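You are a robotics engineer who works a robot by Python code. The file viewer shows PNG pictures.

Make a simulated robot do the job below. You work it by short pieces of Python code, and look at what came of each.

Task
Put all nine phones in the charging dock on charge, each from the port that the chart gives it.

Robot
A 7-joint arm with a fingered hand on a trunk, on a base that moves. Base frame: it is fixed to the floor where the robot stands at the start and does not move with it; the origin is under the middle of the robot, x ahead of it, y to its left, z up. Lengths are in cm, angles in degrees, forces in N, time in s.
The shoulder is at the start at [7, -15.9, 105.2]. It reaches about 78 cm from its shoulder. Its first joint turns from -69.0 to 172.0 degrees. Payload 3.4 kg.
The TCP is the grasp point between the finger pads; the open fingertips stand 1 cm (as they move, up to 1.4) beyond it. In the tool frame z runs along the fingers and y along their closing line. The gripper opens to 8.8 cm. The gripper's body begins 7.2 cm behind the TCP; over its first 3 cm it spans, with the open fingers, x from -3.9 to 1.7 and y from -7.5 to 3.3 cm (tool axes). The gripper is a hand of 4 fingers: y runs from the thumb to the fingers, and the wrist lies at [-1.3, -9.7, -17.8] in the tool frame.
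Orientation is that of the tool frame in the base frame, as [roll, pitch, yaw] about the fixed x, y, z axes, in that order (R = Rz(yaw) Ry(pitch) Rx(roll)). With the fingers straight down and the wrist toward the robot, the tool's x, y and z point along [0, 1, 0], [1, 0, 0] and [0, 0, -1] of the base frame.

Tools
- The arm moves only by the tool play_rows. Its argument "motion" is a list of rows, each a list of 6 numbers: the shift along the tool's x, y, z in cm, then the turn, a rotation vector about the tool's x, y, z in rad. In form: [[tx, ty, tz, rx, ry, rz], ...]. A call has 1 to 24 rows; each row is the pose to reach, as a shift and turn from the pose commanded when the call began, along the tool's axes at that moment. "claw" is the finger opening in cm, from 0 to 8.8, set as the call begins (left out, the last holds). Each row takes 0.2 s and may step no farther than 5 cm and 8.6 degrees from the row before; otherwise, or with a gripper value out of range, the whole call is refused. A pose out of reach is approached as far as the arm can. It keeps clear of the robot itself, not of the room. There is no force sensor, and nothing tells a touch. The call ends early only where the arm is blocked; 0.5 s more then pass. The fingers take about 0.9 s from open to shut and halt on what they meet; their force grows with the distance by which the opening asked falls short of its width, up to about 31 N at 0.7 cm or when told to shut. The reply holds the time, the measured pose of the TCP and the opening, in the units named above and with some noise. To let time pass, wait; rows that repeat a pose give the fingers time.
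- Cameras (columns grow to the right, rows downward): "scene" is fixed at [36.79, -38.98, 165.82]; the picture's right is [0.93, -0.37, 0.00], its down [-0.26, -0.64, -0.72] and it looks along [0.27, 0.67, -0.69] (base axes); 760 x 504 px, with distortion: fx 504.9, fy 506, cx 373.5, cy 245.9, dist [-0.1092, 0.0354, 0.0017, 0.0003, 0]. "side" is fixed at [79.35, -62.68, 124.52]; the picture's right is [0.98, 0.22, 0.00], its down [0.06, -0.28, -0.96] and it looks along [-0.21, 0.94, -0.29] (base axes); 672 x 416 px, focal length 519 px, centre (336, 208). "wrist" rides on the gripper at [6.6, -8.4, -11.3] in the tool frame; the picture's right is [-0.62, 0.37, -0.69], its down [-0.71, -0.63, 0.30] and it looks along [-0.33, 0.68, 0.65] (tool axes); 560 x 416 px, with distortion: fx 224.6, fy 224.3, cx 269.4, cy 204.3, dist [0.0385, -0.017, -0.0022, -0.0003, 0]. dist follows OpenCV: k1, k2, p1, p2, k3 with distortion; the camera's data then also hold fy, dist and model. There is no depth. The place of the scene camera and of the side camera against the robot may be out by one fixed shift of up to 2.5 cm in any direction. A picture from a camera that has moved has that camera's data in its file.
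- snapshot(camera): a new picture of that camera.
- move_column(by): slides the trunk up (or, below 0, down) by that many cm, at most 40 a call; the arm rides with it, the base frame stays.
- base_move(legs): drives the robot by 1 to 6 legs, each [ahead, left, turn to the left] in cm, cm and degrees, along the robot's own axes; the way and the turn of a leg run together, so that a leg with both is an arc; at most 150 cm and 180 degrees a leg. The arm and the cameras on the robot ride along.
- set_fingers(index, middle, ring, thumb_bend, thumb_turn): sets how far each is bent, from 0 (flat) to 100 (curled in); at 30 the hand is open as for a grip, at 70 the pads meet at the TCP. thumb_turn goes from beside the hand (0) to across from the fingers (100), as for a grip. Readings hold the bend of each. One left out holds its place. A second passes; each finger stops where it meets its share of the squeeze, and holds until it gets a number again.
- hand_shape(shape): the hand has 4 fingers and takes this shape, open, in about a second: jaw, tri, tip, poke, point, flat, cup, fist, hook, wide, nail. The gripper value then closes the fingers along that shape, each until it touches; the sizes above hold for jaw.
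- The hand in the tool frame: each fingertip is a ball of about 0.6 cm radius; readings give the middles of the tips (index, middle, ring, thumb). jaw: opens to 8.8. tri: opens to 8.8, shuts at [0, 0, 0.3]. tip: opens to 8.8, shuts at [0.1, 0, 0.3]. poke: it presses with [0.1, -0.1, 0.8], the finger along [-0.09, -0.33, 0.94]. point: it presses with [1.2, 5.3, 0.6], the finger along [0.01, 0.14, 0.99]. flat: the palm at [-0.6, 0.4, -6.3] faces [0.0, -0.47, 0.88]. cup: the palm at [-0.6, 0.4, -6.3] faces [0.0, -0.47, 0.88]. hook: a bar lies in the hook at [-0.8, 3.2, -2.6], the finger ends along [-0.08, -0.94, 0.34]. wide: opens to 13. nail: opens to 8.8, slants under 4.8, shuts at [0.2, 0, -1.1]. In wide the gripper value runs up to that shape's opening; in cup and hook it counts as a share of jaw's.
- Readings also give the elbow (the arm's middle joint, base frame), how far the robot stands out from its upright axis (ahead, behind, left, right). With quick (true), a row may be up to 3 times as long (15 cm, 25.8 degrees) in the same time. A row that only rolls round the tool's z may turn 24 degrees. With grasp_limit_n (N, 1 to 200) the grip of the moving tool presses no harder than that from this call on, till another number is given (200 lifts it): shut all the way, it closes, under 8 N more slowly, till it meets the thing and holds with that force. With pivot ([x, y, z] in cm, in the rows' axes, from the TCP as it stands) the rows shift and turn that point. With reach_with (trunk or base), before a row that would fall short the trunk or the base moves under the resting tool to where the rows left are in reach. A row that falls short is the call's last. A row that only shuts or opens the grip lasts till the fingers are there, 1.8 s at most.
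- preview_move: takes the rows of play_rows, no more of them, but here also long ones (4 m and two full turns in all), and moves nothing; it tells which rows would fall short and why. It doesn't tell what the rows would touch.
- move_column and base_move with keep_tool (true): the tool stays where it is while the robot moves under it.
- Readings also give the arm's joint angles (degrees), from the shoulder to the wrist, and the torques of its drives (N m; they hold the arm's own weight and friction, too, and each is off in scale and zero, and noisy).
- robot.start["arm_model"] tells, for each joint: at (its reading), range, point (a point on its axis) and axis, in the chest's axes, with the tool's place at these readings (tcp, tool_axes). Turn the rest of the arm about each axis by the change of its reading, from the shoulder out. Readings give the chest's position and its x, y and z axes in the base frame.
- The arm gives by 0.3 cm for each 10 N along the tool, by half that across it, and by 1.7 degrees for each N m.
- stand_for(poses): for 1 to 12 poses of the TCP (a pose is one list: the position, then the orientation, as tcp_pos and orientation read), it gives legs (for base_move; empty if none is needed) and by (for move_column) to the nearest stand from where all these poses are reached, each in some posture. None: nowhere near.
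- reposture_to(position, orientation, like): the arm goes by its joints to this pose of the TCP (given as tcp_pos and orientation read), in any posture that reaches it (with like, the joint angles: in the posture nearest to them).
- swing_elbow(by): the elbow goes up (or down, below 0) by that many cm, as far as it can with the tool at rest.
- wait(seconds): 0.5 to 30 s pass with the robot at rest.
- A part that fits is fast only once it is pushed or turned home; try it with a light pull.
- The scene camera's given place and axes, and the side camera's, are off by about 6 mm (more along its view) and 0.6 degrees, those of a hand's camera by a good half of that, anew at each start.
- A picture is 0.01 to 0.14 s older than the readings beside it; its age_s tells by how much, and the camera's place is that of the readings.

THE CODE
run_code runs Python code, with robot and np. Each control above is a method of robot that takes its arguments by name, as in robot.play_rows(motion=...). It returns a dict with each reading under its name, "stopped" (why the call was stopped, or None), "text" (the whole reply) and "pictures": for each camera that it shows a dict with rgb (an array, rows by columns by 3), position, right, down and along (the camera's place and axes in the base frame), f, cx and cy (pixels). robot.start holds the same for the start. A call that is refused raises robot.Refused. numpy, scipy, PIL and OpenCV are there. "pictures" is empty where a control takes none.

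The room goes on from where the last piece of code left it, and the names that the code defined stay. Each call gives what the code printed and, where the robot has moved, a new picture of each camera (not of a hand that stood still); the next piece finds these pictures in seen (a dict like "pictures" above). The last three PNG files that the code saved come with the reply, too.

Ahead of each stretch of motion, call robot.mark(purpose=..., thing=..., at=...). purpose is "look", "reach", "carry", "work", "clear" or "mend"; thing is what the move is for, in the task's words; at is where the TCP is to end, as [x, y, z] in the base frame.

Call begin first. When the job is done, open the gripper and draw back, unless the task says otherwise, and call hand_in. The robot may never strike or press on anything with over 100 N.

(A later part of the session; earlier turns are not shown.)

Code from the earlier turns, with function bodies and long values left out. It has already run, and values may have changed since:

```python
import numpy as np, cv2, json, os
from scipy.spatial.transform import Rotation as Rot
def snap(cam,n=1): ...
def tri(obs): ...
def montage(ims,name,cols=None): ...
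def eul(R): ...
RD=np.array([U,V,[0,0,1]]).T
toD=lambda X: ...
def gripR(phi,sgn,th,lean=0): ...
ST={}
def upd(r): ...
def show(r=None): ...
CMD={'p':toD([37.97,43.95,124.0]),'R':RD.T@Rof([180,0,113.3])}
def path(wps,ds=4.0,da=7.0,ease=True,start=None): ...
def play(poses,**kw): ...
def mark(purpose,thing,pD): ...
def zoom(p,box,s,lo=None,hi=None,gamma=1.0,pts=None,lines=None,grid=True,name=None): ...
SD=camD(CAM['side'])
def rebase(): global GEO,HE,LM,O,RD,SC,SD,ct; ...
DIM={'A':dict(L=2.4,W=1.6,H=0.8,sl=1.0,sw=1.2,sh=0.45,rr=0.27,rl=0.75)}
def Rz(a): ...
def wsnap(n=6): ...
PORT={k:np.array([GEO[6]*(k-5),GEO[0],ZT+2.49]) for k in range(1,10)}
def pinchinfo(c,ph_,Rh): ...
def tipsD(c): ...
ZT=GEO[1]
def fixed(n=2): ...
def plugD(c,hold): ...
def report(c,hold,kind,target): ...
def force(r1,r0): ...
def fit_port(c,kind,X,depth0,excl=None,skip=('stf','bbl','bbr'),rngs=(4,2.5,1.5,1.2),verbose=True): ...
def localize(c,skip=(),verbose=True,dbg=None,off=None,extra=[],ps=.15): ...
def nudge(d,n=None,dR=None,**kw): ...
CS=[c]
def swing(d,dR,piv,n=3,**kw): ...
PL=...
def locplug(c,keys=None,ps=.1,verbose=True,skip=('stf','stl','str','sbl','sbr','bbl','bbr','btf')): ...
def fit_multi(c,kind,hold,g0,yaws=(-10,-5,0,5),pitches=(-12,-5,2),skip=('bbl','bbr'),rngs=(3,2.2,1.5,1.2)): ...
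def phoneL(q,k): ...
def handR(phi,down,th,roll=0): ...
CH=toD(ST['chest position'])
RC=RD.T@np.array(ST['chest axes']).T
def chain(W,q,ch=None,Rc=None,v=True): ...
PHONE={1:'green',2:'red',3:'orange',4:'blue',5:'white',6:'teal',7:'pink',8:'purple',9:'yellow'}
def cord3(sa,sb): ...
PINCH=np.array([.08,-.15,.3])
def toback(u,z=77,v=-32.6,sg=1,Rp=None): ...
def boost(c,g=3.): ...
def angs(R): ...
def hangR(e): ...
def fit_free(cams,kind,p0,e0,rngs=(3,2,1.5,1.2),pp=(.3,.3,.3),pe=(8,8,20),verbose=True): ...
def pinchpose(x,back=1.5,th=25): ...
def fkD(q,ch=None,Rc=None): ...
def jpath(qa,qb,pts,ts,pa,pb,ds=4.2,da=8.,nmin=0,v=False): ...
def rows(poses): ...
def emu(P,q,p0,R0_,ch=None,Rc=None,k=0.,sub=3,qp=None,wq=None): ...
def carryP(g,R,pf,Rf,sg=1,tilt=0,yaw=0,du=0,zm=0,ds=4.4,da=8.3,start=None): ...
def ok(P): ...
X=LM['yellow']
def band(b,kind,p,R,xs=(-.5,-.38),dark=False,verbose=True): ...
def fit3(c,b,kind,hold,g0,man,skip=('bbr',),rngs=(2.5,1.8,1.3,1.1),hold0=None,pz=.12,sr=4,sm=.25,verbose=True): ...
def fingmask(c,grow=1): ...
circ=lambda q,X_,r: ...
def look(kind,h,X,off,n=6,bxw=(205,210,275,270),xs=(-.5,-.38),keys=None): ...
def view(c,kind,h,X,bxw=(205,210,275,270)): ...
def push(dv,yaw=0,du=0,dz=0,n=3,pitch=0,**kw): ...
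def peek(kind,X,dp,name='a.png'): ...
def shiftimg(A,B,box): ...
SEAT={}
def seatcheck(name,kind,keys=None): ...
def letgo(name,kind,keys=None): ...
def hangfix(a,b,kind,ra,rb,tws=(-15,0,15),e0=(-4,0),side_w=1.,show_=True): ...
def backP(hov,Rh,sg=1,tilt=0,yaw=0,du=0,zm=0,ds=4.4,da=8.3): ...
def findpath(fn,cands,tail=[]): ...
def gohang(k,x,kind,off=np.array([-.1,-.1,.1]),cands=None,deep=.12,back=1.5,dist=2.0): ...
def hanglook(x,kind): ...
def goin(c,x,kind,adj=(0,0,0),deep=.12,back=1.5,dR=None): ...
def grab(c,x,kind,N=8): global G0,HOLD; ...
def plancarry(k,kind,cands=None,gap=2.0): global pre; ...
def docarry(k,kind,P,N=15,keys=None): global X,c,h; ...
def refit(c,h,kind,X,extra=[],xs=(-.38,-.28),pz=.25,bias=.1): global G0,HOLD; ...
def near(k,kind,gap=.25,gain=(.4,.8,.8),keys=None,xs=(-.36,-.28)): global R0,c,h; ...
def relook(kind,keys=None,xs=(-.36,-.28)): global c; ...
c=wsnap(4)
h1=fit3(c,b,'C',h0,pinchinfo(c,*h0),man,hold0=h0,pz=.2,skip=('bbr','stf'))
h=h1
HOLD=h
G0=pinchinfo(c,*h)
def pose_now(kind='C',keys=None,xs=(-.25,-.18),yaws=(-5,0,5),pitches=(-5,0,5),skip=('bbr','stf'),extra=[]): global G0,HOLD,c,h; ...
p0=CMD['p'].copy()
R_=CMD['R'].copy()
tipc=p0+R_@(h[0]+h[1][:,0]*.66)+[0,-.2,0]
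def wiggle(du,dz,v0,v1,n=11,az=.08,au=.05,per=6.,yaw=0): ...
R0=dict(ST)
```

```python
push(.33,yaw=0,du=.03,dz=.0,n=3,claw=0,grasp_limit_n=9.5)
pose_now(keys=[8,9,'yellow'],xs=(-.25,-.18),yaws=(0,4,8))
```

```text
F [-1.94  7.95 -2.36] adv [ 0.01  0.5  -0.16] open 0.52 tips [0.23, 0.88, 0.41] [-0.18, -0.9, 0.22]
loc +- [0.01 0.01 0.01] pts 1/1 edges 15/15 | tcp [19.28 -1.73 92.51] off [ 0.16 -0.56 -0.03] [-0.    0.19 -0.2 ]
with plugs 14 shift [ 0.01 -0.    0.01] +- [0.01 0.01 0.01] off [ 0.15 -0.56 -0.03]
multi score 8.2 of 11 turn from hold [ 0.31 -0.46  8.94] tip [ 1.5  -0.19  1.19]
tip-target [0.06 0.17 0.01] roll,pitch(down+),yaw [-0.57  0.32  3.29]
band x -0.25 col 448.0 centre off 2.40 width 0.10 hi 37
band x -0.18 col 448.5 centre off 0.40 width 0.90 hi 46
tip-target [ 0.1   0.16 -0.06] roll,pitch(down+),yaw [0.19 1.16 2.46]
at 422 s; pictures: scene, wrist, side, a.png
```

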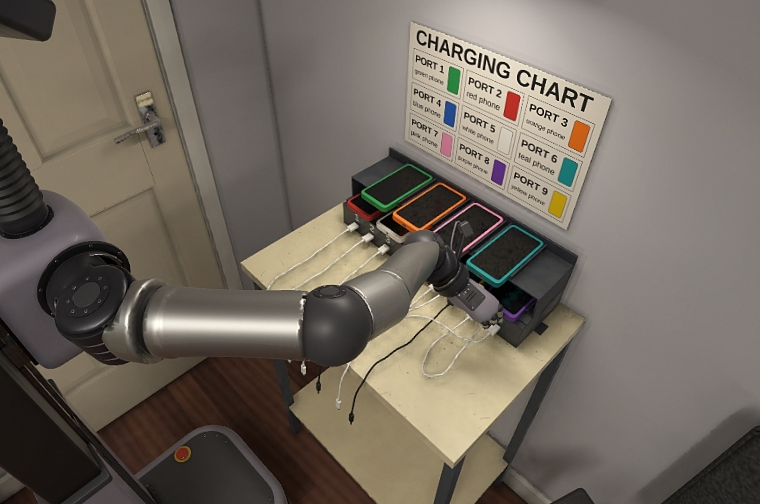

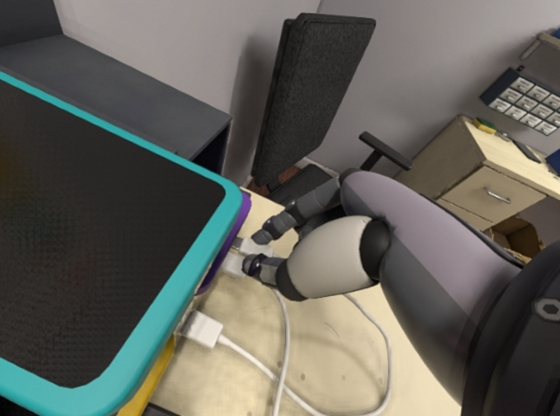

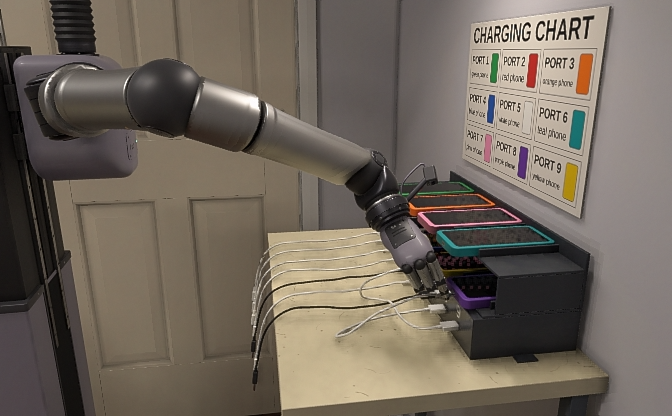

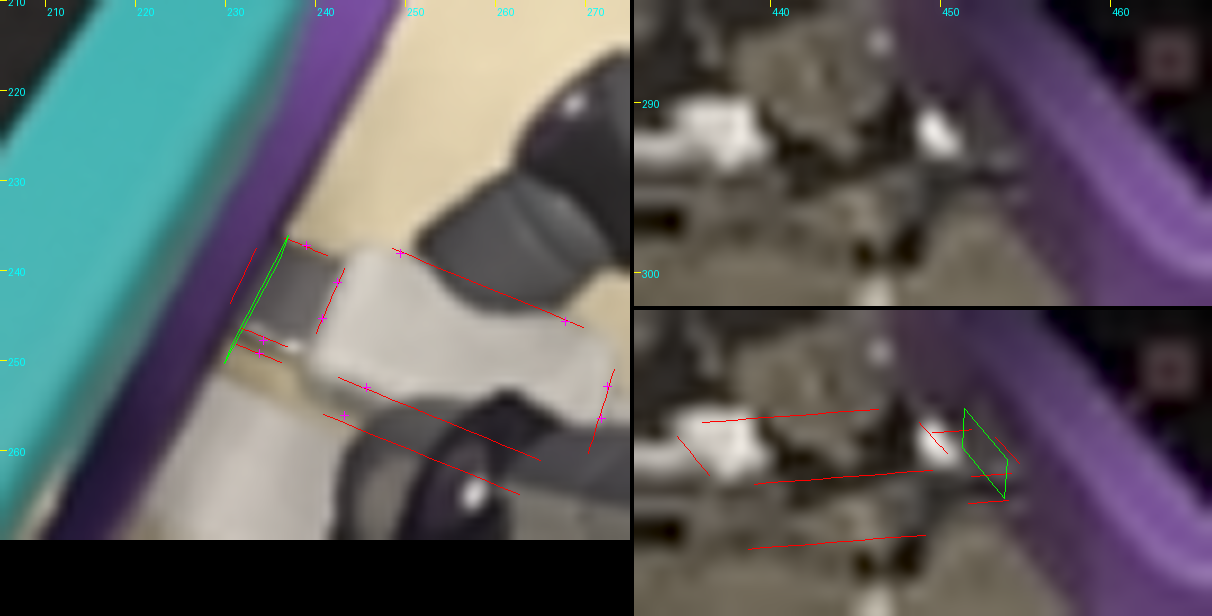

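```python
push(.38,yaw=-3.5,du=-.24,dz=.0,n=3,claw=0,grasp_limit_n=11)
pose_now(keys=[8,9,'yellow'],xs=(),yaws=(-3,2,7))
```

```text
F [-1.5   7.73 -0.92] adv [-0.25  0.85  0.01] open 0.49 tips [0.04, 0.81, 0.37] [-0.08, -0.89, 0.23]
loc +- [0.01 0.01 0.01] pts 1/1 edges 16/16 | tcp [18.89 -1.39 92.58] off [ 0.03 -0.6   0.04] [-0.09  0.42  0.02]
with plugs 14 shift [0. 0. 0.] +- [0.01 0.01 0.01] off [ 0.03 -0.6   0.04]
multi score 7.1 of 8 turn from hold [ 0.27  1.86 -5.46] tip [1.26 0.   1.18]
tip-target [-0.06  0.26 -0.03] roll,pitch(down+),yaw [ 0.4   3.15 -6.29]
tip-target [-0.06  0.26 -0.03] roll,pitch(down+),yaw [-0.11  3.18 -5.97]
at 423 s; pictures: scene, wrist, side, a.png
```

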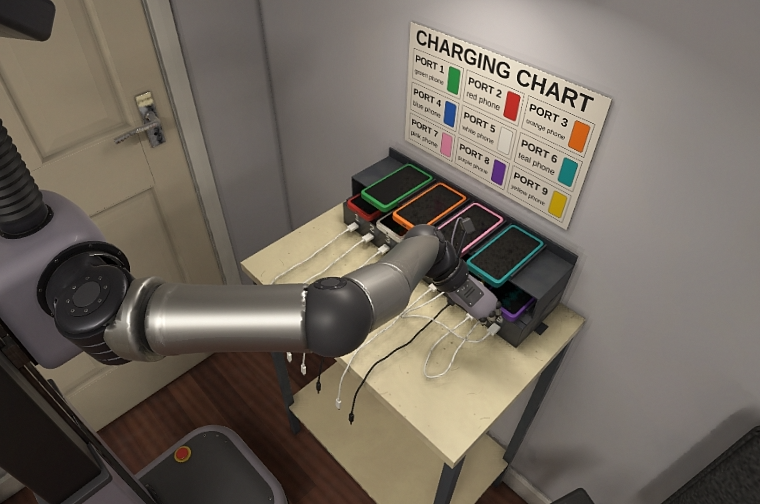

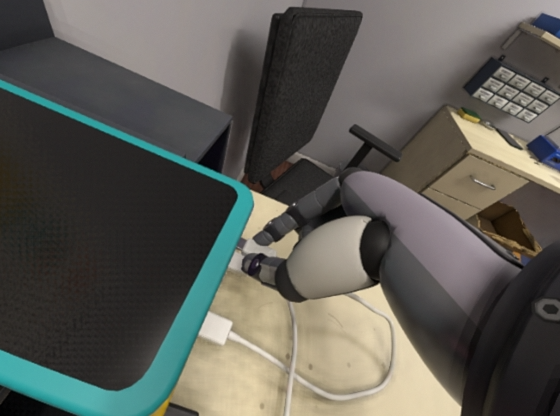

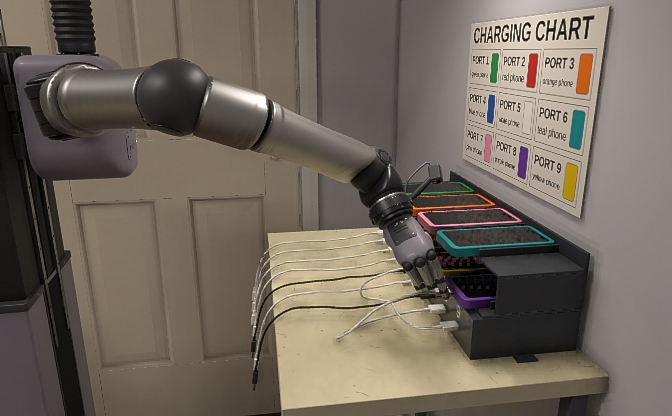

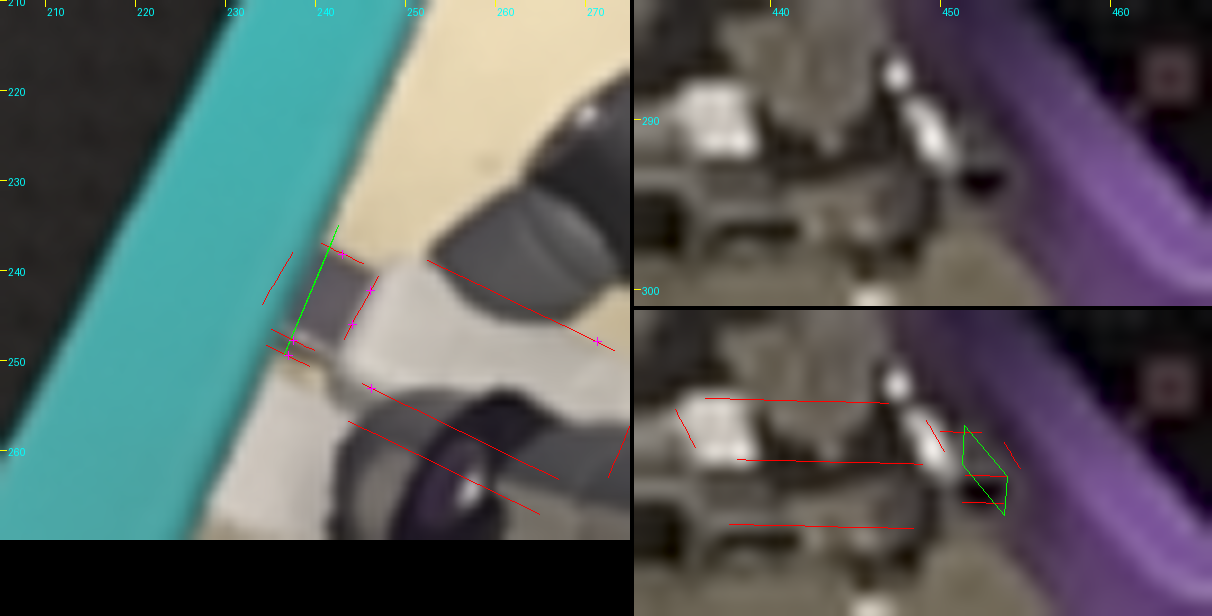

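```python
play([(CMD['p'],CMD['R'])],claw=0,grasp_limit_n=18)
push(.7,yaw=-1,du=-.12,dz=-.1,n=4);c1=peek('C',X,.66)
```

```text
F [-1.57 12.71 -2.12] adv [-0.32  1.34  0.08] open 0.44 tips [0.15, 0.95, 0.33] [0.07, -0.71, 0.12]
at 425 s; pictures: scene, wrist, side, a.png
```

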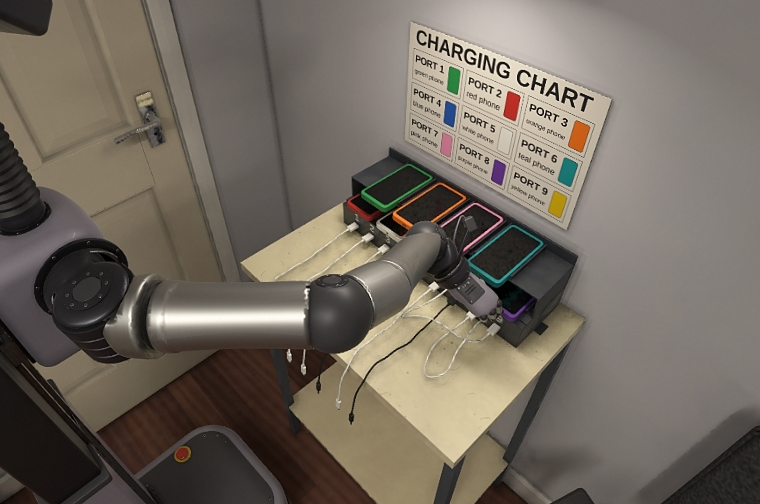

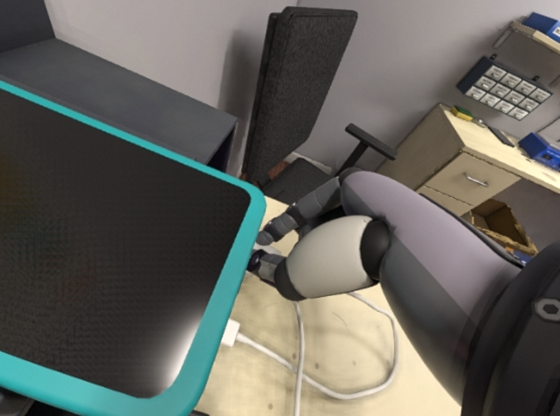

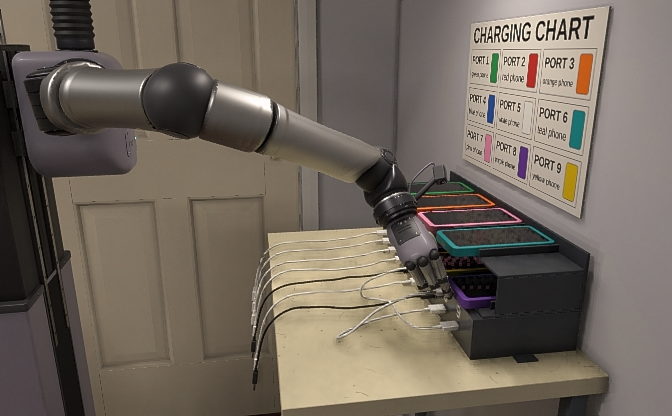

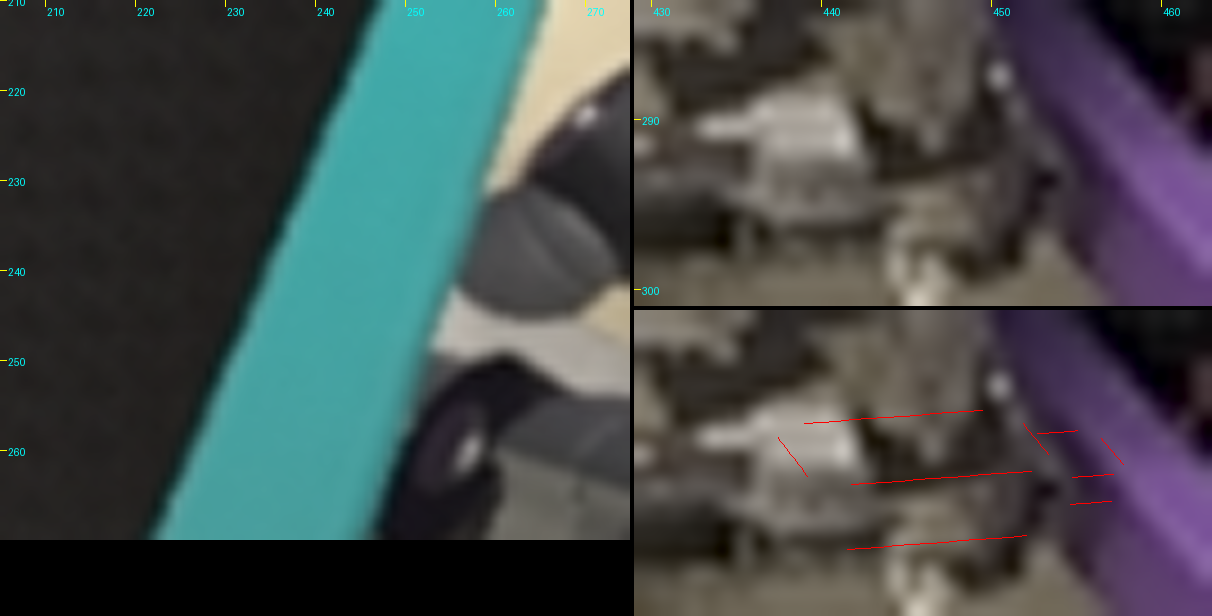

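```python
push(.25,yaw=1.5,du=.06,dz=-.12,n=3,claw=0,grasp_limit_n=21);c1=peek('C',X,.66)
```

```text
F [-2.1  15.38 -4.65] adv [-0.34  1.48 -0.06] open 0.39 tips [0.15, 0.95, 0.33] [-0.06, -0.78, 0.18]
at 426 s; pictures: scene, wrist, side, a.png
```

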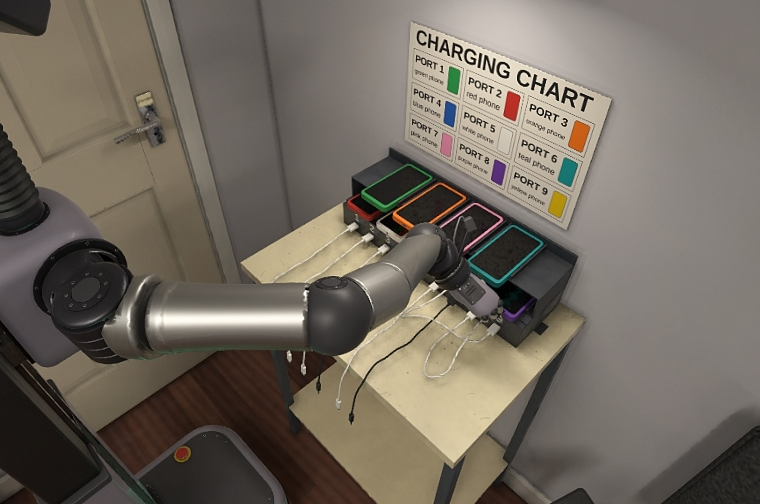

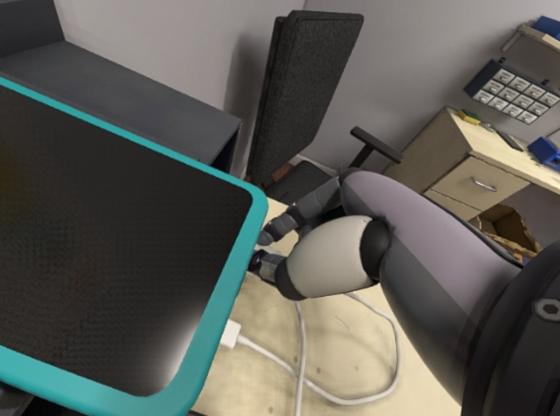

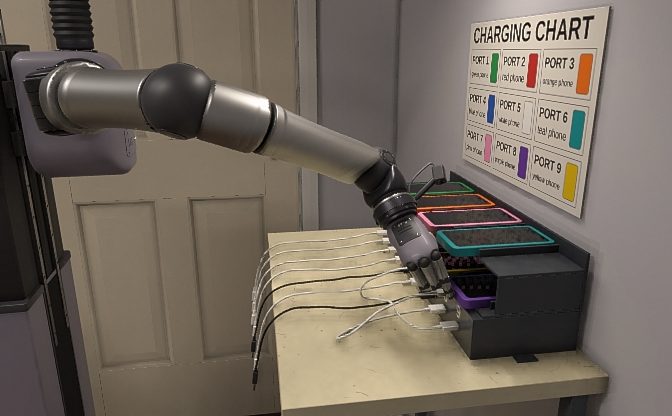

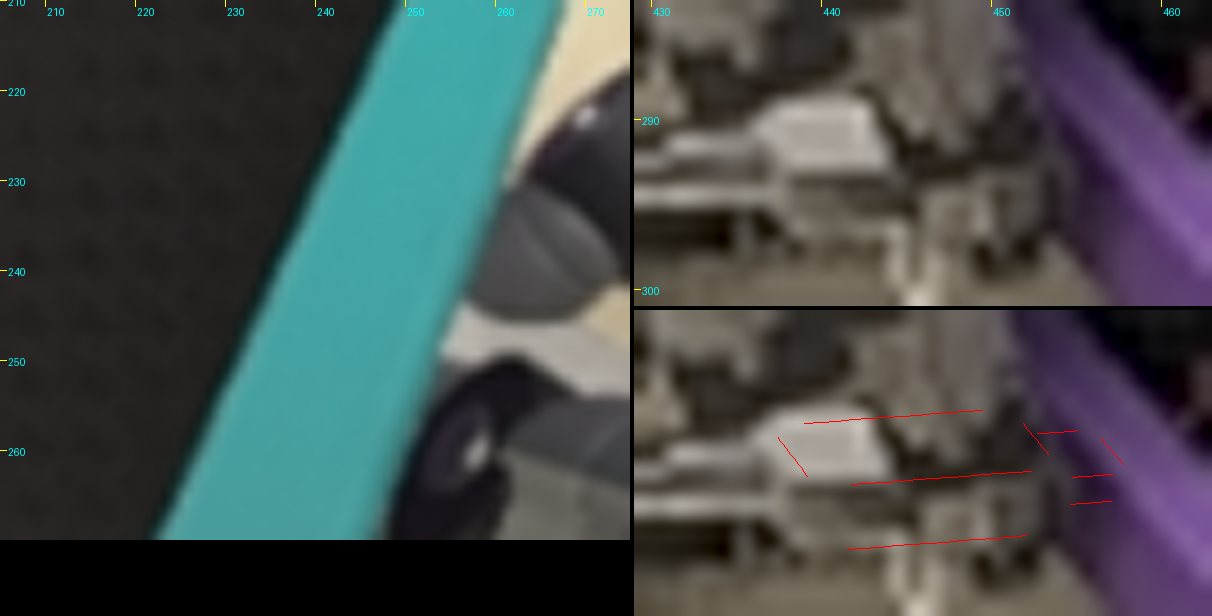

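```python
print(eul(Rz(-90)@CMD['R']@gripR(0,1,28).T),CMD['p'])
def regrip(X,depth,kind='C',back=1.55,off=(-.05,-.13,-.03),phi=88,th=28,N=10):
    global R0
    R=gripR(phi,1,th);tg=X+[0,depth-DIM[kind]['sl']-back,0.03];g=tg-R@np.array([.07,-.08,.33])-np.array(off)
    mark('mend','plug in the phone, gripped further back',g)
    play(path([(g,R)],ds=.55,da=2.5),claw=2.0,grasp_limit_n=12);show()
    c=localize(wsnap(4),off=np.array(off));print('tips',tipsD(c)+[0,0,ZT],'want',tg);return c,tg
c,tg=regrip(X,.48);c1=peek('C',X,.66)
```

```text
[ 1.28 -1.19 -7.39] [18.81  0.15 92.32]
t 427.2 tcpD [19.32 -1.8  92.45] ori [-179.8, -28.1, 19.6] open 1.89 stopped None 
 q [100.3, 57.9, 56.0, 83.7, 49.9, 69.0, -34.4] tau [12.76, -1.05, 4.77, -1.64, -0.43, 0.06, -0.19] 
 tips [[0.0, 1.54, 0.45], [-0.63, -0.29, -4.33], [-2.1, -0.67, -4.68], [0.02, -1.64, 0.34]] bend [60.0, 96.0, 96.0, 62.0, 100.0] elbow [ 17.39 -36.68 119.31] chest [7.55, 18.43, 117.89]
loc +- [0.02 0.01 0.01] pts 1/1 edges 15/17 | tcp [19.24 -1.92 92.31] off [-0.05 -0.1  -0.2 ] [ 0.2   0.22 -0.  ]
tips [[20.79 -1.76 91.91]
 [17.61 -1.69 92.03]] want [19.17 -1.73 92.23]
at 427 s; pictures: scene, wrist, side, a.png
```

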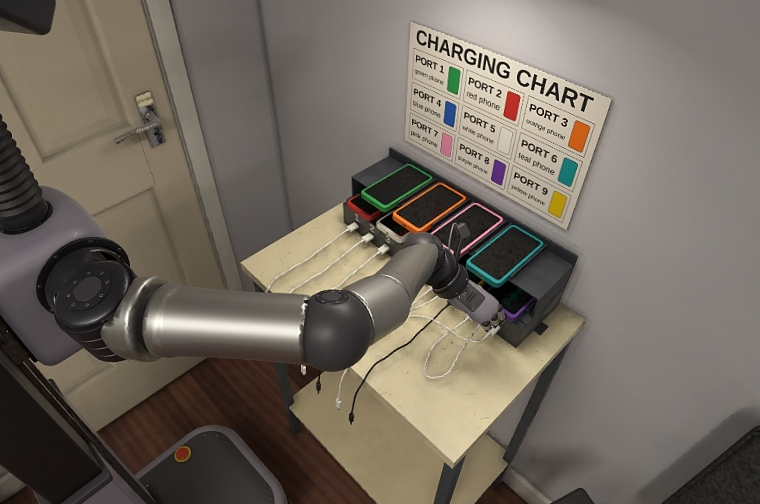

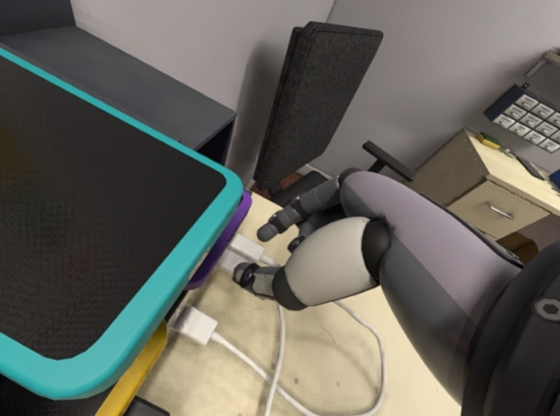

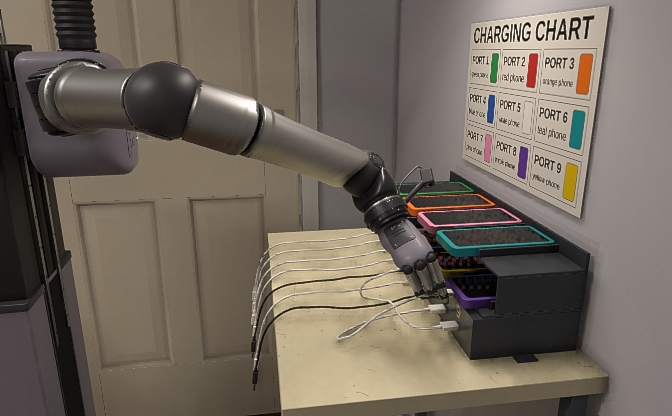

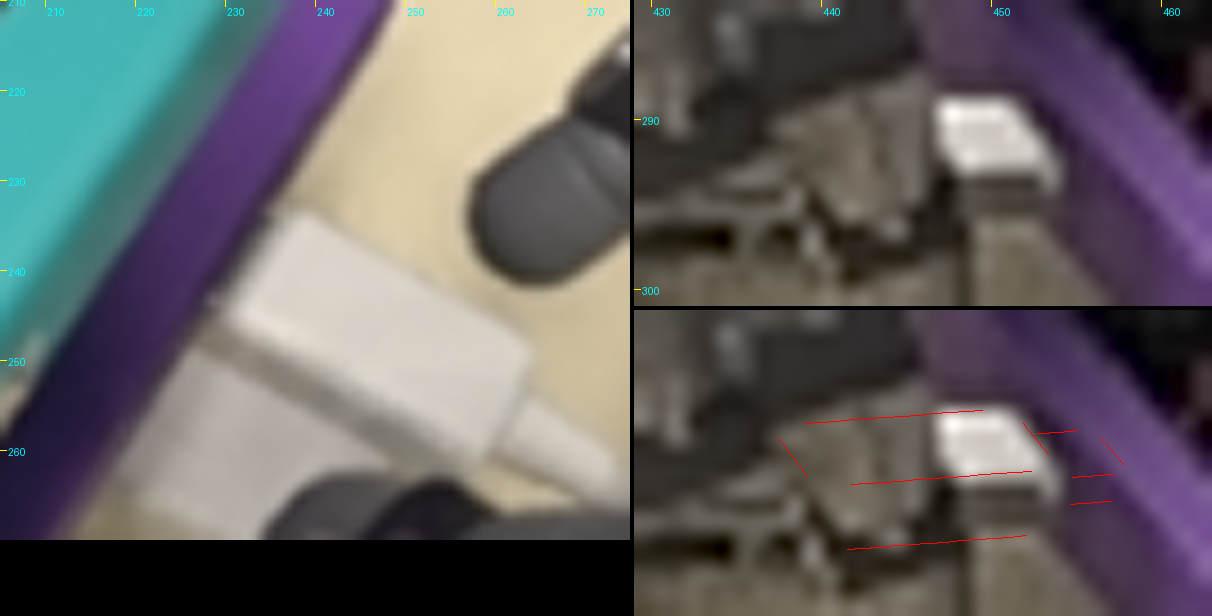

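```python
c=locplug(c,keys=[8,9]);x_,p_=fit_port(c,'C',X,.58,fingmask(c),skip=('stf','stl','str','sbl','sbr','bbr'),rngs=(3,2,1.5,1.2))
nudge([0,.0,.27],n=1);play([(CMD['p'],CMD['R'])],claw=0,grasp_limit_n=12);R0=dict(ST)
mark('work','USB-C plug home in the purple phone',CMD['p']+[0,.1,0])
push(1.25,yaw=-5,du=-.4,dz=-.08,n=5,claw=0,grasp_limit_n=20);c1=peek('C',X,.66)
```

```text
with plugs 14 shift [ 0.01 -0.    0.01] +- [0.01 0.01 0.01] off [-0.06 -0.11 -0.2 ]
depth,du,dz,roll,pitch,yaw [ 0.58 -0.12 -0.02 -0.59  4.04 -1.14] +- [0.03 0.04 0.04 1.48 4.65 2.5 ] rms 0.24 10
F [-2.47 12.45 -1.85] adv [-0.32  0.41  0.25] open 0.49 tips [0.09, 1.01, 0.38] [-0.26, -0.8, 0.18]
at 431 s; pictures: scene, wrist, side, a.png
```

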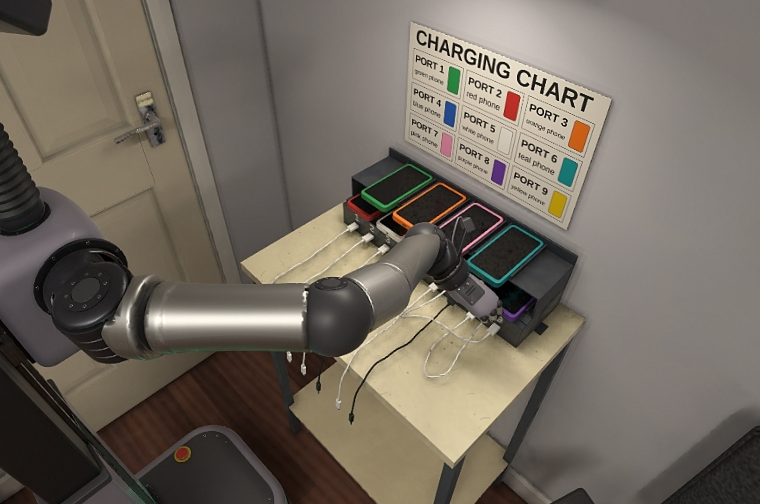

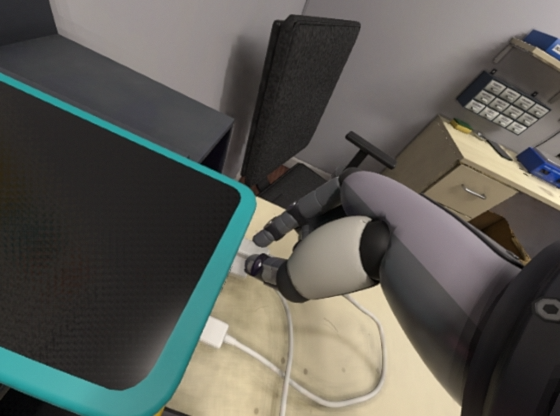

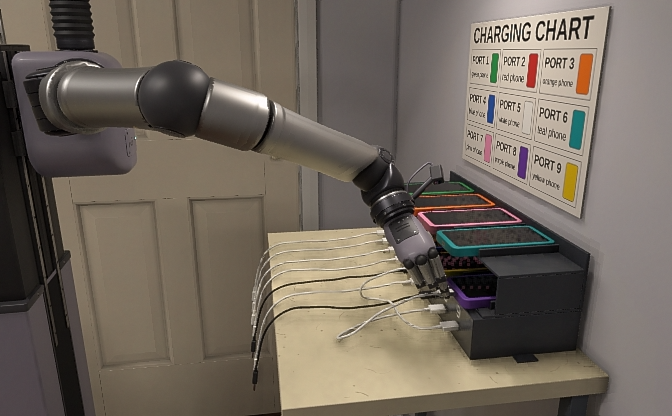

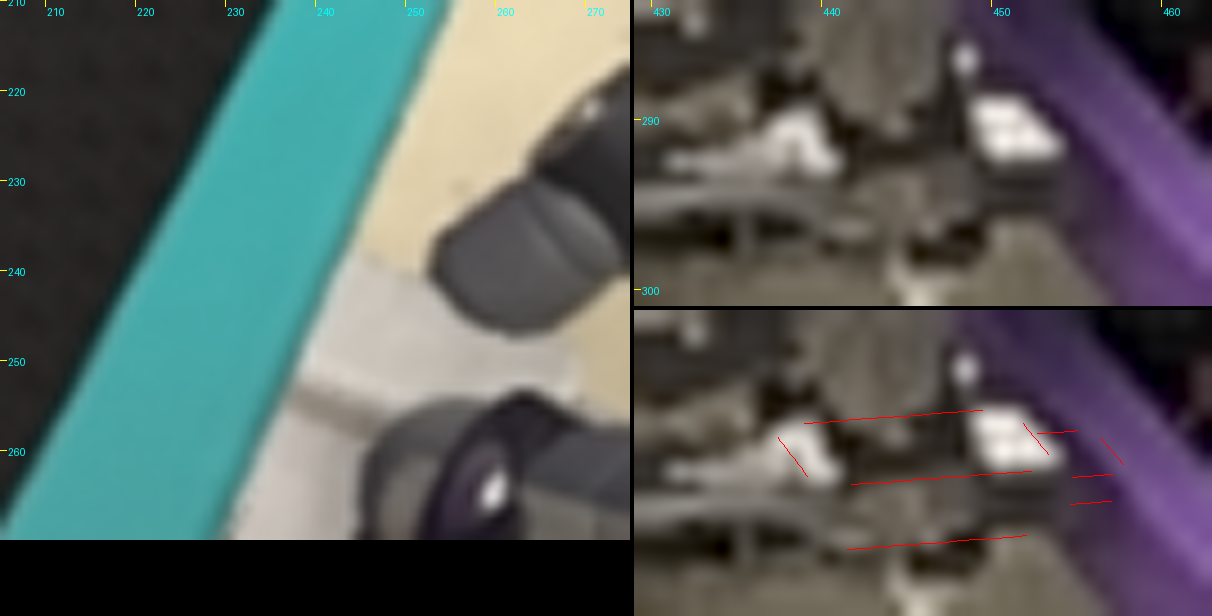

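```python
push(.25,yaw=-.5,du=-.05,dz=0,n=2)
push(-1.55,yaw=5,du=.42,dz=.06,n=4);c1=peek('C',X,.66,'c.png')
push(.5,yaw=-1,du=-.1,dz=0,n=2)
c=letgo('purple','C',keys=[8,9,'yellow'])
```

```text
F [-1.5  16.03 -1.74] adv [-0.38  0.62  0.2 ] open 0.49 tips [0.05, 0.92, 0.45] [-0.26, -0.8, 0.18]
F [ 0.42 -1.35  0.88] adv [-0.05 -0.08  0.08] open 0.47 tips [0.14, 0.85, 0.39] [0.21, -0.86, 0.29]
F [ 0.35  3.96 -0.13] adv [-0.11  0.12  0.25] open 0.47 tips [0.14, 0.85, 0.39] [0.1, -0.87, 0.17]
t 435.9 tcpD [19.11 -5.26 95.52] ori [179.7, -28.0, 18.4] open 2.05 stopped None 
 q [107.4, 65.0, 54.7, 95.4, 48.7, 76.4, -34.0] tau [11.5, -2.1, 5.26, -1.25, -0.38, 0.17, -0.2] 
 tips [[-0.05, 1.6, 0.28], [-0.7, -0.33, -3.97], [-2.16, -0.65, -4.76], [-0.01, -1.61, 0.25]] bend [60.0, 93.0, 96.0, 61.0, 100.0] elbow [ 19.42 -39.85 120.49] chest [7.57, 18.42, 117.9]
loc +- [0.03 0.03 0.02] pts 3/6 edges 25/25 | tcp [19.08 -5.4  95.5 ] off [-0.08 -0.43  0.13] [-0.15 -0.12  0.33]
with plugs 22 shift [-0.03 -0.03  0.04] +- [0.02 0.02 0.02] off [-0.11 -0.44  0.17]
depth,du,dz,roll,pitch,yaw [ 0.68 -0.02 -0.01 -0.1  -2.79  0.74] +- [0.04 0.03 0.03 1.34 4.33 2.11] rms 0.19 11
at 436 s; pictures: scene, wrist, side, c.png, b.png, a.png
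```

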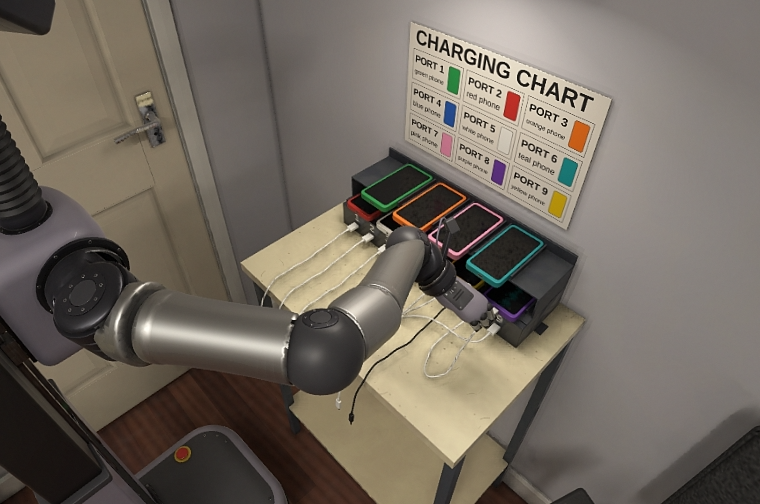

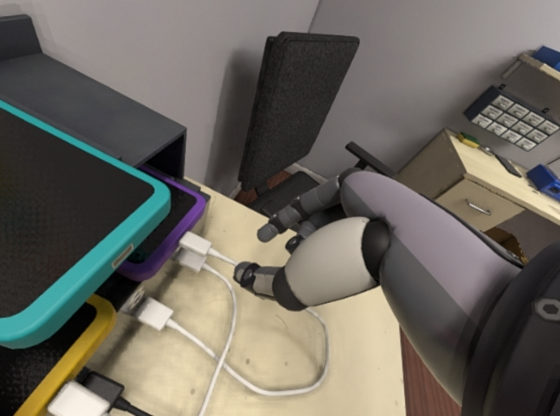

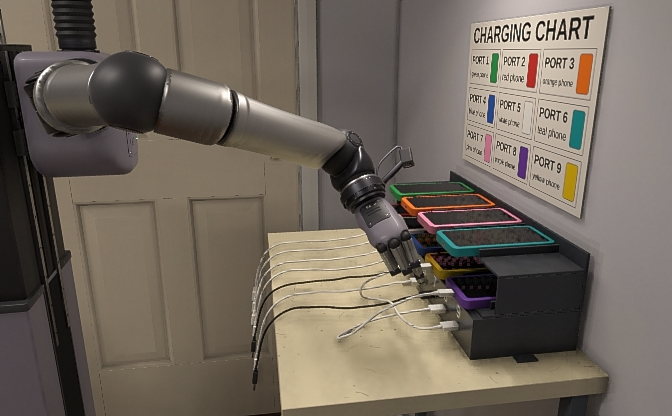

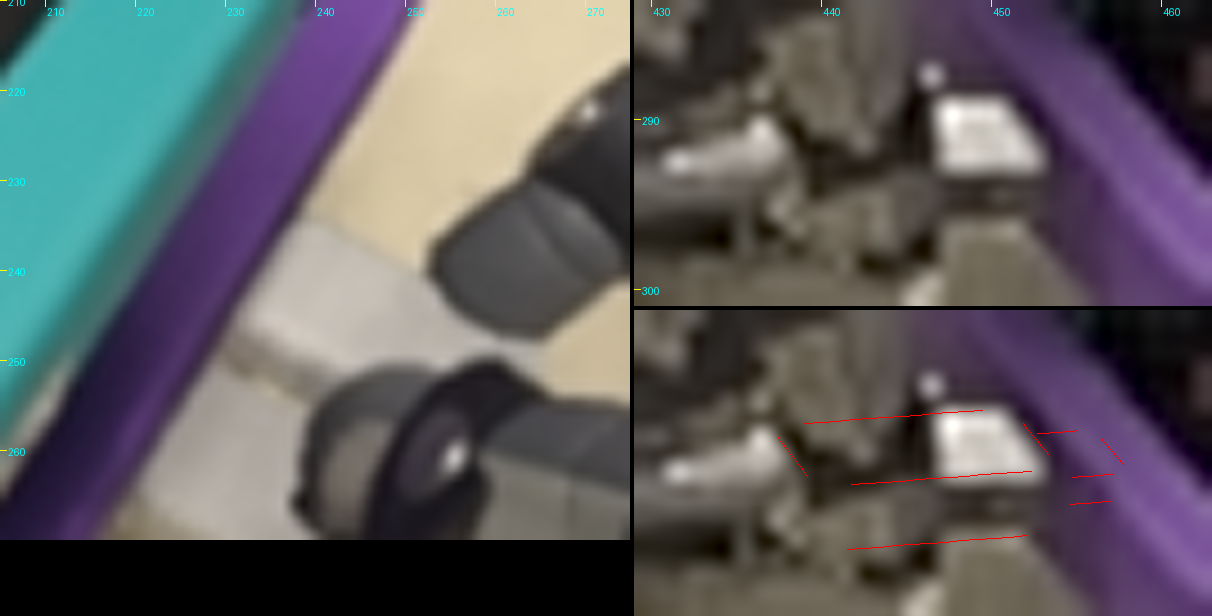

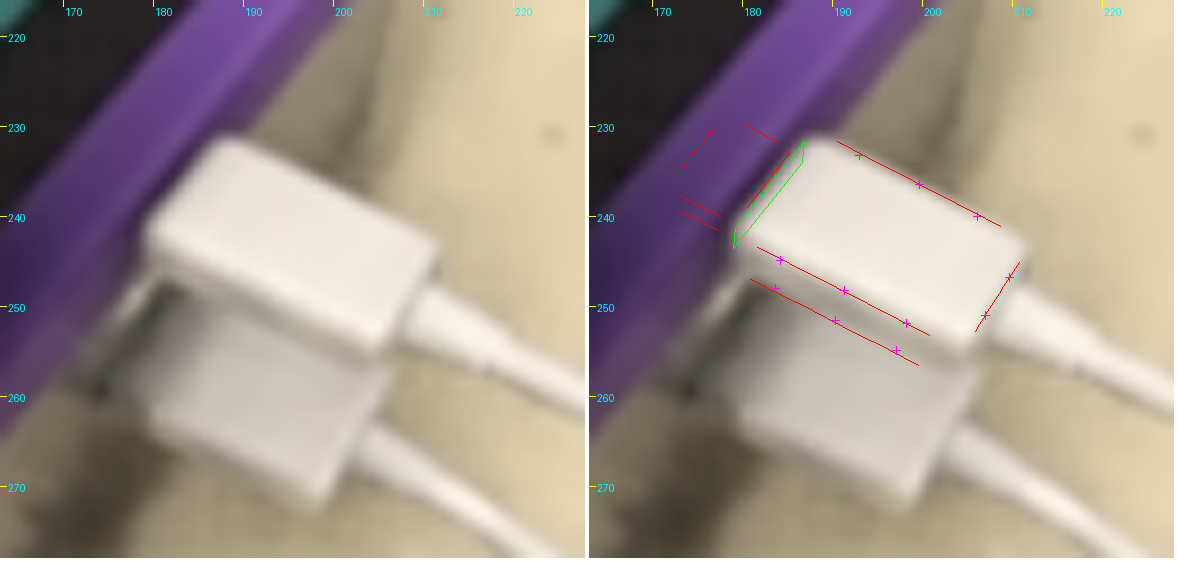

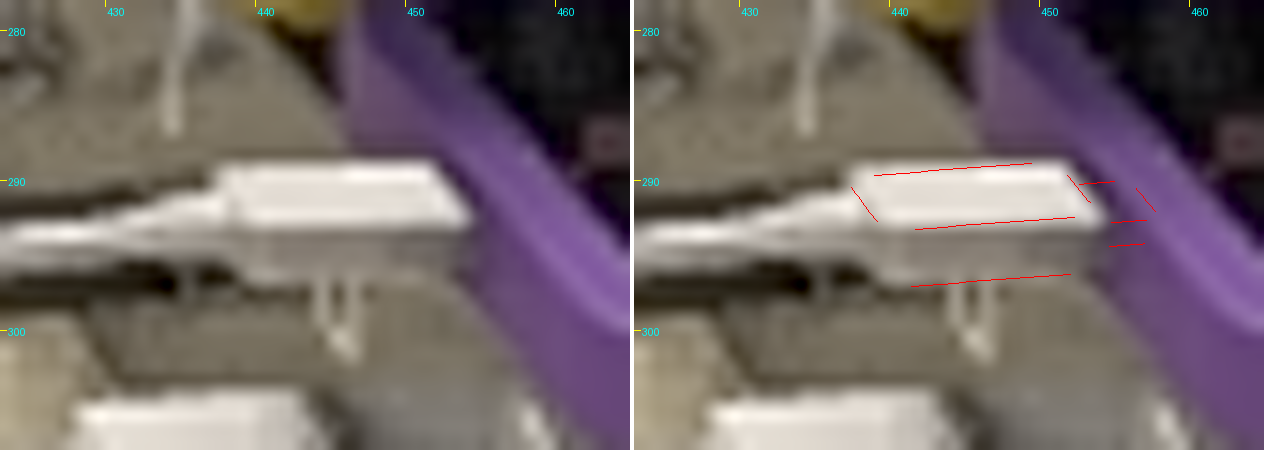

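```python
PL['purple']=SEAT['purple']
def cyc2(k,sg=1,du=2,yaw=0):
    u=PORT[k][0];X_=LM[PHONE[k]];Rp_=handR(270,84,25);Rf_=handR(90,0,25);pp=np.array([u,-28.2,75.2]);pf=X_+[0,-4.3,0.4]
    P=carryP(pp,Rp_,pf,Rf_,sg,0,yaw,du,ds=8,da=22,start=(pp,Rp_));return [(X_+[0,-.6,.3],Rf_)]+P[::-1]+[(pp,Rp_)]
qseed=np.radians([115,45,35,85,62,62,-30])
for st in [(-20,-62,117.7),(-28,-64,119),(-34,-64,119),(-34,-66,121),(-40,-64,119),(-42,-66,121)]:
    ch=np.array(st,float);out=[]
    for k in(7,6,5,4,3,2,1):
        q_,w=chain(cyc2(k),qseed,ch,RC,v=False);out.append('%d:%d'%(k,round(w)))
    print(st,out)
```

```text
(-20, -62, 117.7) ['7:13', '6:11', '5:5', '4:1', '3:-1', '2:0', '1:2']
(-28, -64, 119) ['7:15', '6:14', '5:13', '4:13', '3:8', '2:-2', '1:0']
(-34, -64, 119) ['7:15', '6:15', '5:14', '4:13', '3:13', '2:9', '1:-2']
(-34, -66, 121) ['7:4', '6:14', '5:13', '4:13', '3:12', '2:-3', '1:12']
(-40, -64, 119) ['7:-1', '6:13', '5:15', '4:14', '3:13', '2:13', '1:10']
(-42, -66, 121) ['7:-2', '6:-1', '5:9', '4:14', '3:13', '2:12', '1:12']
at 436 s; pictures: none, as the robot has not moved
```

```python
mark('reach','USB-C plug of the port 6 cable',[1.7,-7.4,95.5])
upd(robot.base_move(legs=[[-1.6,17.5,0]]));show()
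def resync():
    global CH,RC
    CMD['p']=ST['p'].copy();CMD['R']=ST['R'].copy();CH=toD(ST['chest position']);RC=RD.T@np.array(ST['chest axes']).T;print('chest',CH,np.degrees(np.arctan2(RC[1,0],RC[0,0])))
Rkeep=CMD['R'].copy();resync();print(np.degrees(Rot.from_matrix(CMD['R']@Rkeep.T).as_rotvec()))
c=localize(wsnap(4),off=np.array([0,-.2,0]))
a,b=fixed(16)
montage([zoom(a,(320,385,360,430),14,gamma=.9),zoom(b,(238,345,278,390),14,gamma=.8)],'a.png',2)
```

```text
t 437.8 tcpD [ 1.71 -7.48 95.74] ori [-179.8, -27.9, 18.3] open 2.05 stopped None 
 q [107.4, 64.8, 54.8, 95.2, 49.1, 76.4, -34.1] tau [11.04, -2.42, 5.06, -1.69, -0.47, 0.0, -0.2] 
 tips [[-0.05, 1.6, 0.28], [-0.7, -0.33, -3.97], [-2.16, -0.65, -4.76], [-0.01, -1.61, 0.25]] bend [60.0, 93.0, 96.0, 61.0, 100.0] elbow [  2.03 -41.85 120.37] chest [-0.93, 33.78, 117.82]
chest [-37.2  -63.94 117.82] 91.85595895152419
[-0.09  0.18  0.3 ]
loc +- [0.02 0.02 0.02] pts 6/10 edges 57/57 | tcp [ 1.64 -7.52 95.54] off [-0.07 -0.04 -0.2 ] [-0.01 -0.19  0.02]
at 438 s; pictures: scene, wrist, side, a.png
```

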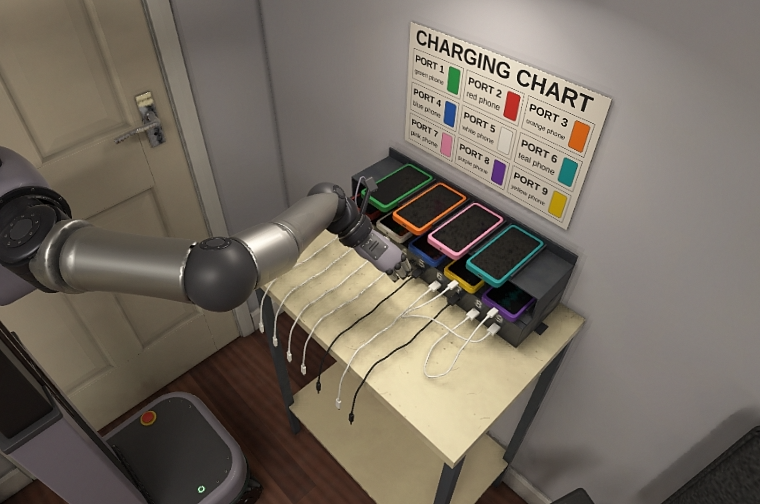

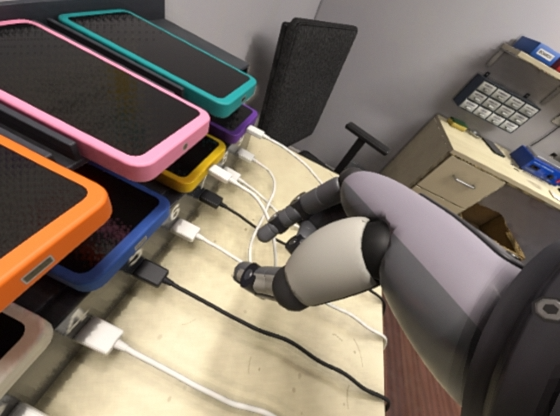

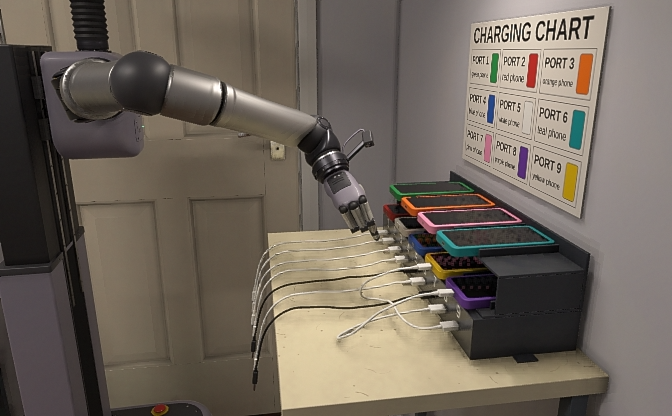

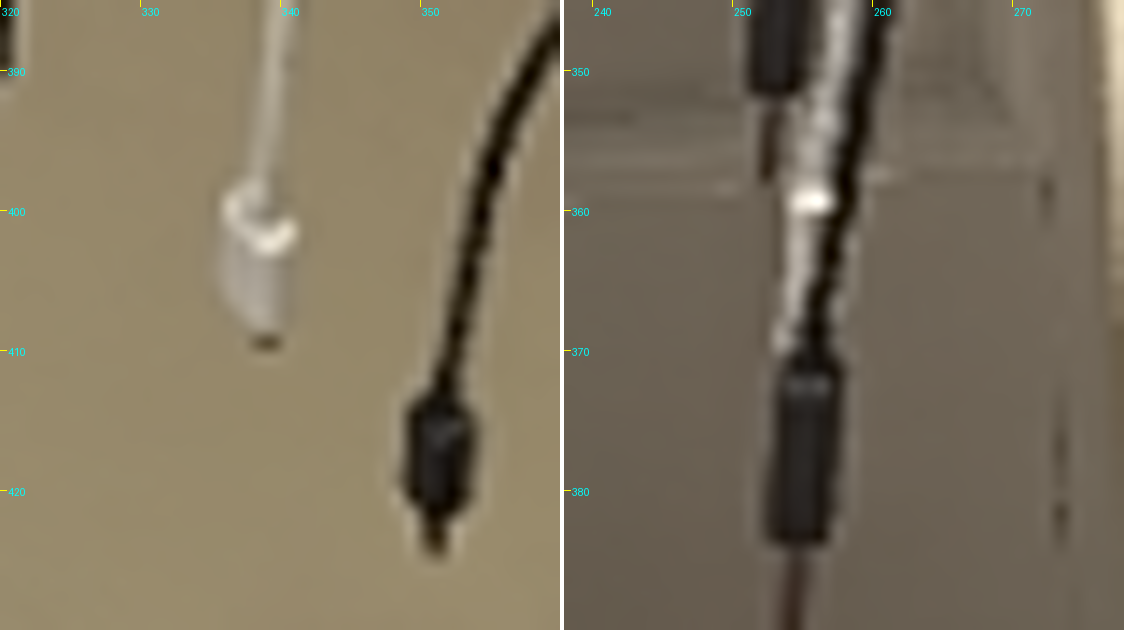

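```python
Xr,res=tri([(a,(338.5,400.5)),(b,(255.7,358.3))]);print(Xr,res)
X6=np.r_[Xr+hangR([-7,0,0])[:,0]*2.13,-7,0,0]
for tw in(-15,0,15):
    x,sc=fit_free([(boost(a,2),None,('stf','btf','stl','str','sbl','sbr'),1.)],'C',X6[:3],[-7,0,tw],rngs=(1.2,1.),pp=(.06,.06,.06),pe=(2,3,15))
c=gohang(6,X6,'C',off=np.array([-.25,.1,-.3]),deep=0.,cands=[(1,0,0,2),(1,5,18,3),(1,0,20,0),(1,10,20,4),(1,0,-15,0)],dist=2.2)
```

```text
[  5.59 -28.13  75.89] [array([-0.2,  0.5]), array([ 0.5, -0.3])]
hang [  5.57 -28.42  73.77  -4.79  -0.83 -30.98] +- [0.05 0.06 0.06 2.22 3.04 5.3 ] score 3.0 of [4]
hang [  5.66 -28.36  73.76  -7.2    2.75  -3.77] +- [0.08 0.05 0.06 1.53 4.08 6.51] score 3.6 of [4]
hang [  5.59 -28.39  73.77  -6.85   0.2   19.58] +- [0.05 0.05 0.06 1.59 2.4  6.93] score 3.0 of [3]
(1, 0, 0, 2) 22 OK
t 442.8 tcpD [  5.99 -30.78  76.07] ori [-179.9, 58.0, -158.1] open 2.25 stopped None 
 q [143.8, 135.6, 27.2, 71.8, 130.9, 67.3, 1.6] tau [-0.11, -7.4, 4.23, 1.75, 0.39, 0.13, -0.19] 
 tips [[0.04, 1.67, 0.27], [-0.7, -0.33, -3.97], [-2.16, -0.65, -4.76], [0.06, -1.73, 0.15]] bend [60.0, 93.0, 96.0, 60.0, 100.0] elbow [ -0.79 -64.9  101.  ] chest [-0.96, 33.62, 117.68]
tips [[  4.31 -30.54  75.8 ]
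 [  7.71 -30.64  75.85]] cmd off [ 0.24 -0.04 -0.08]
at 443 s; pictures: scene, wrist, side, a.png
```

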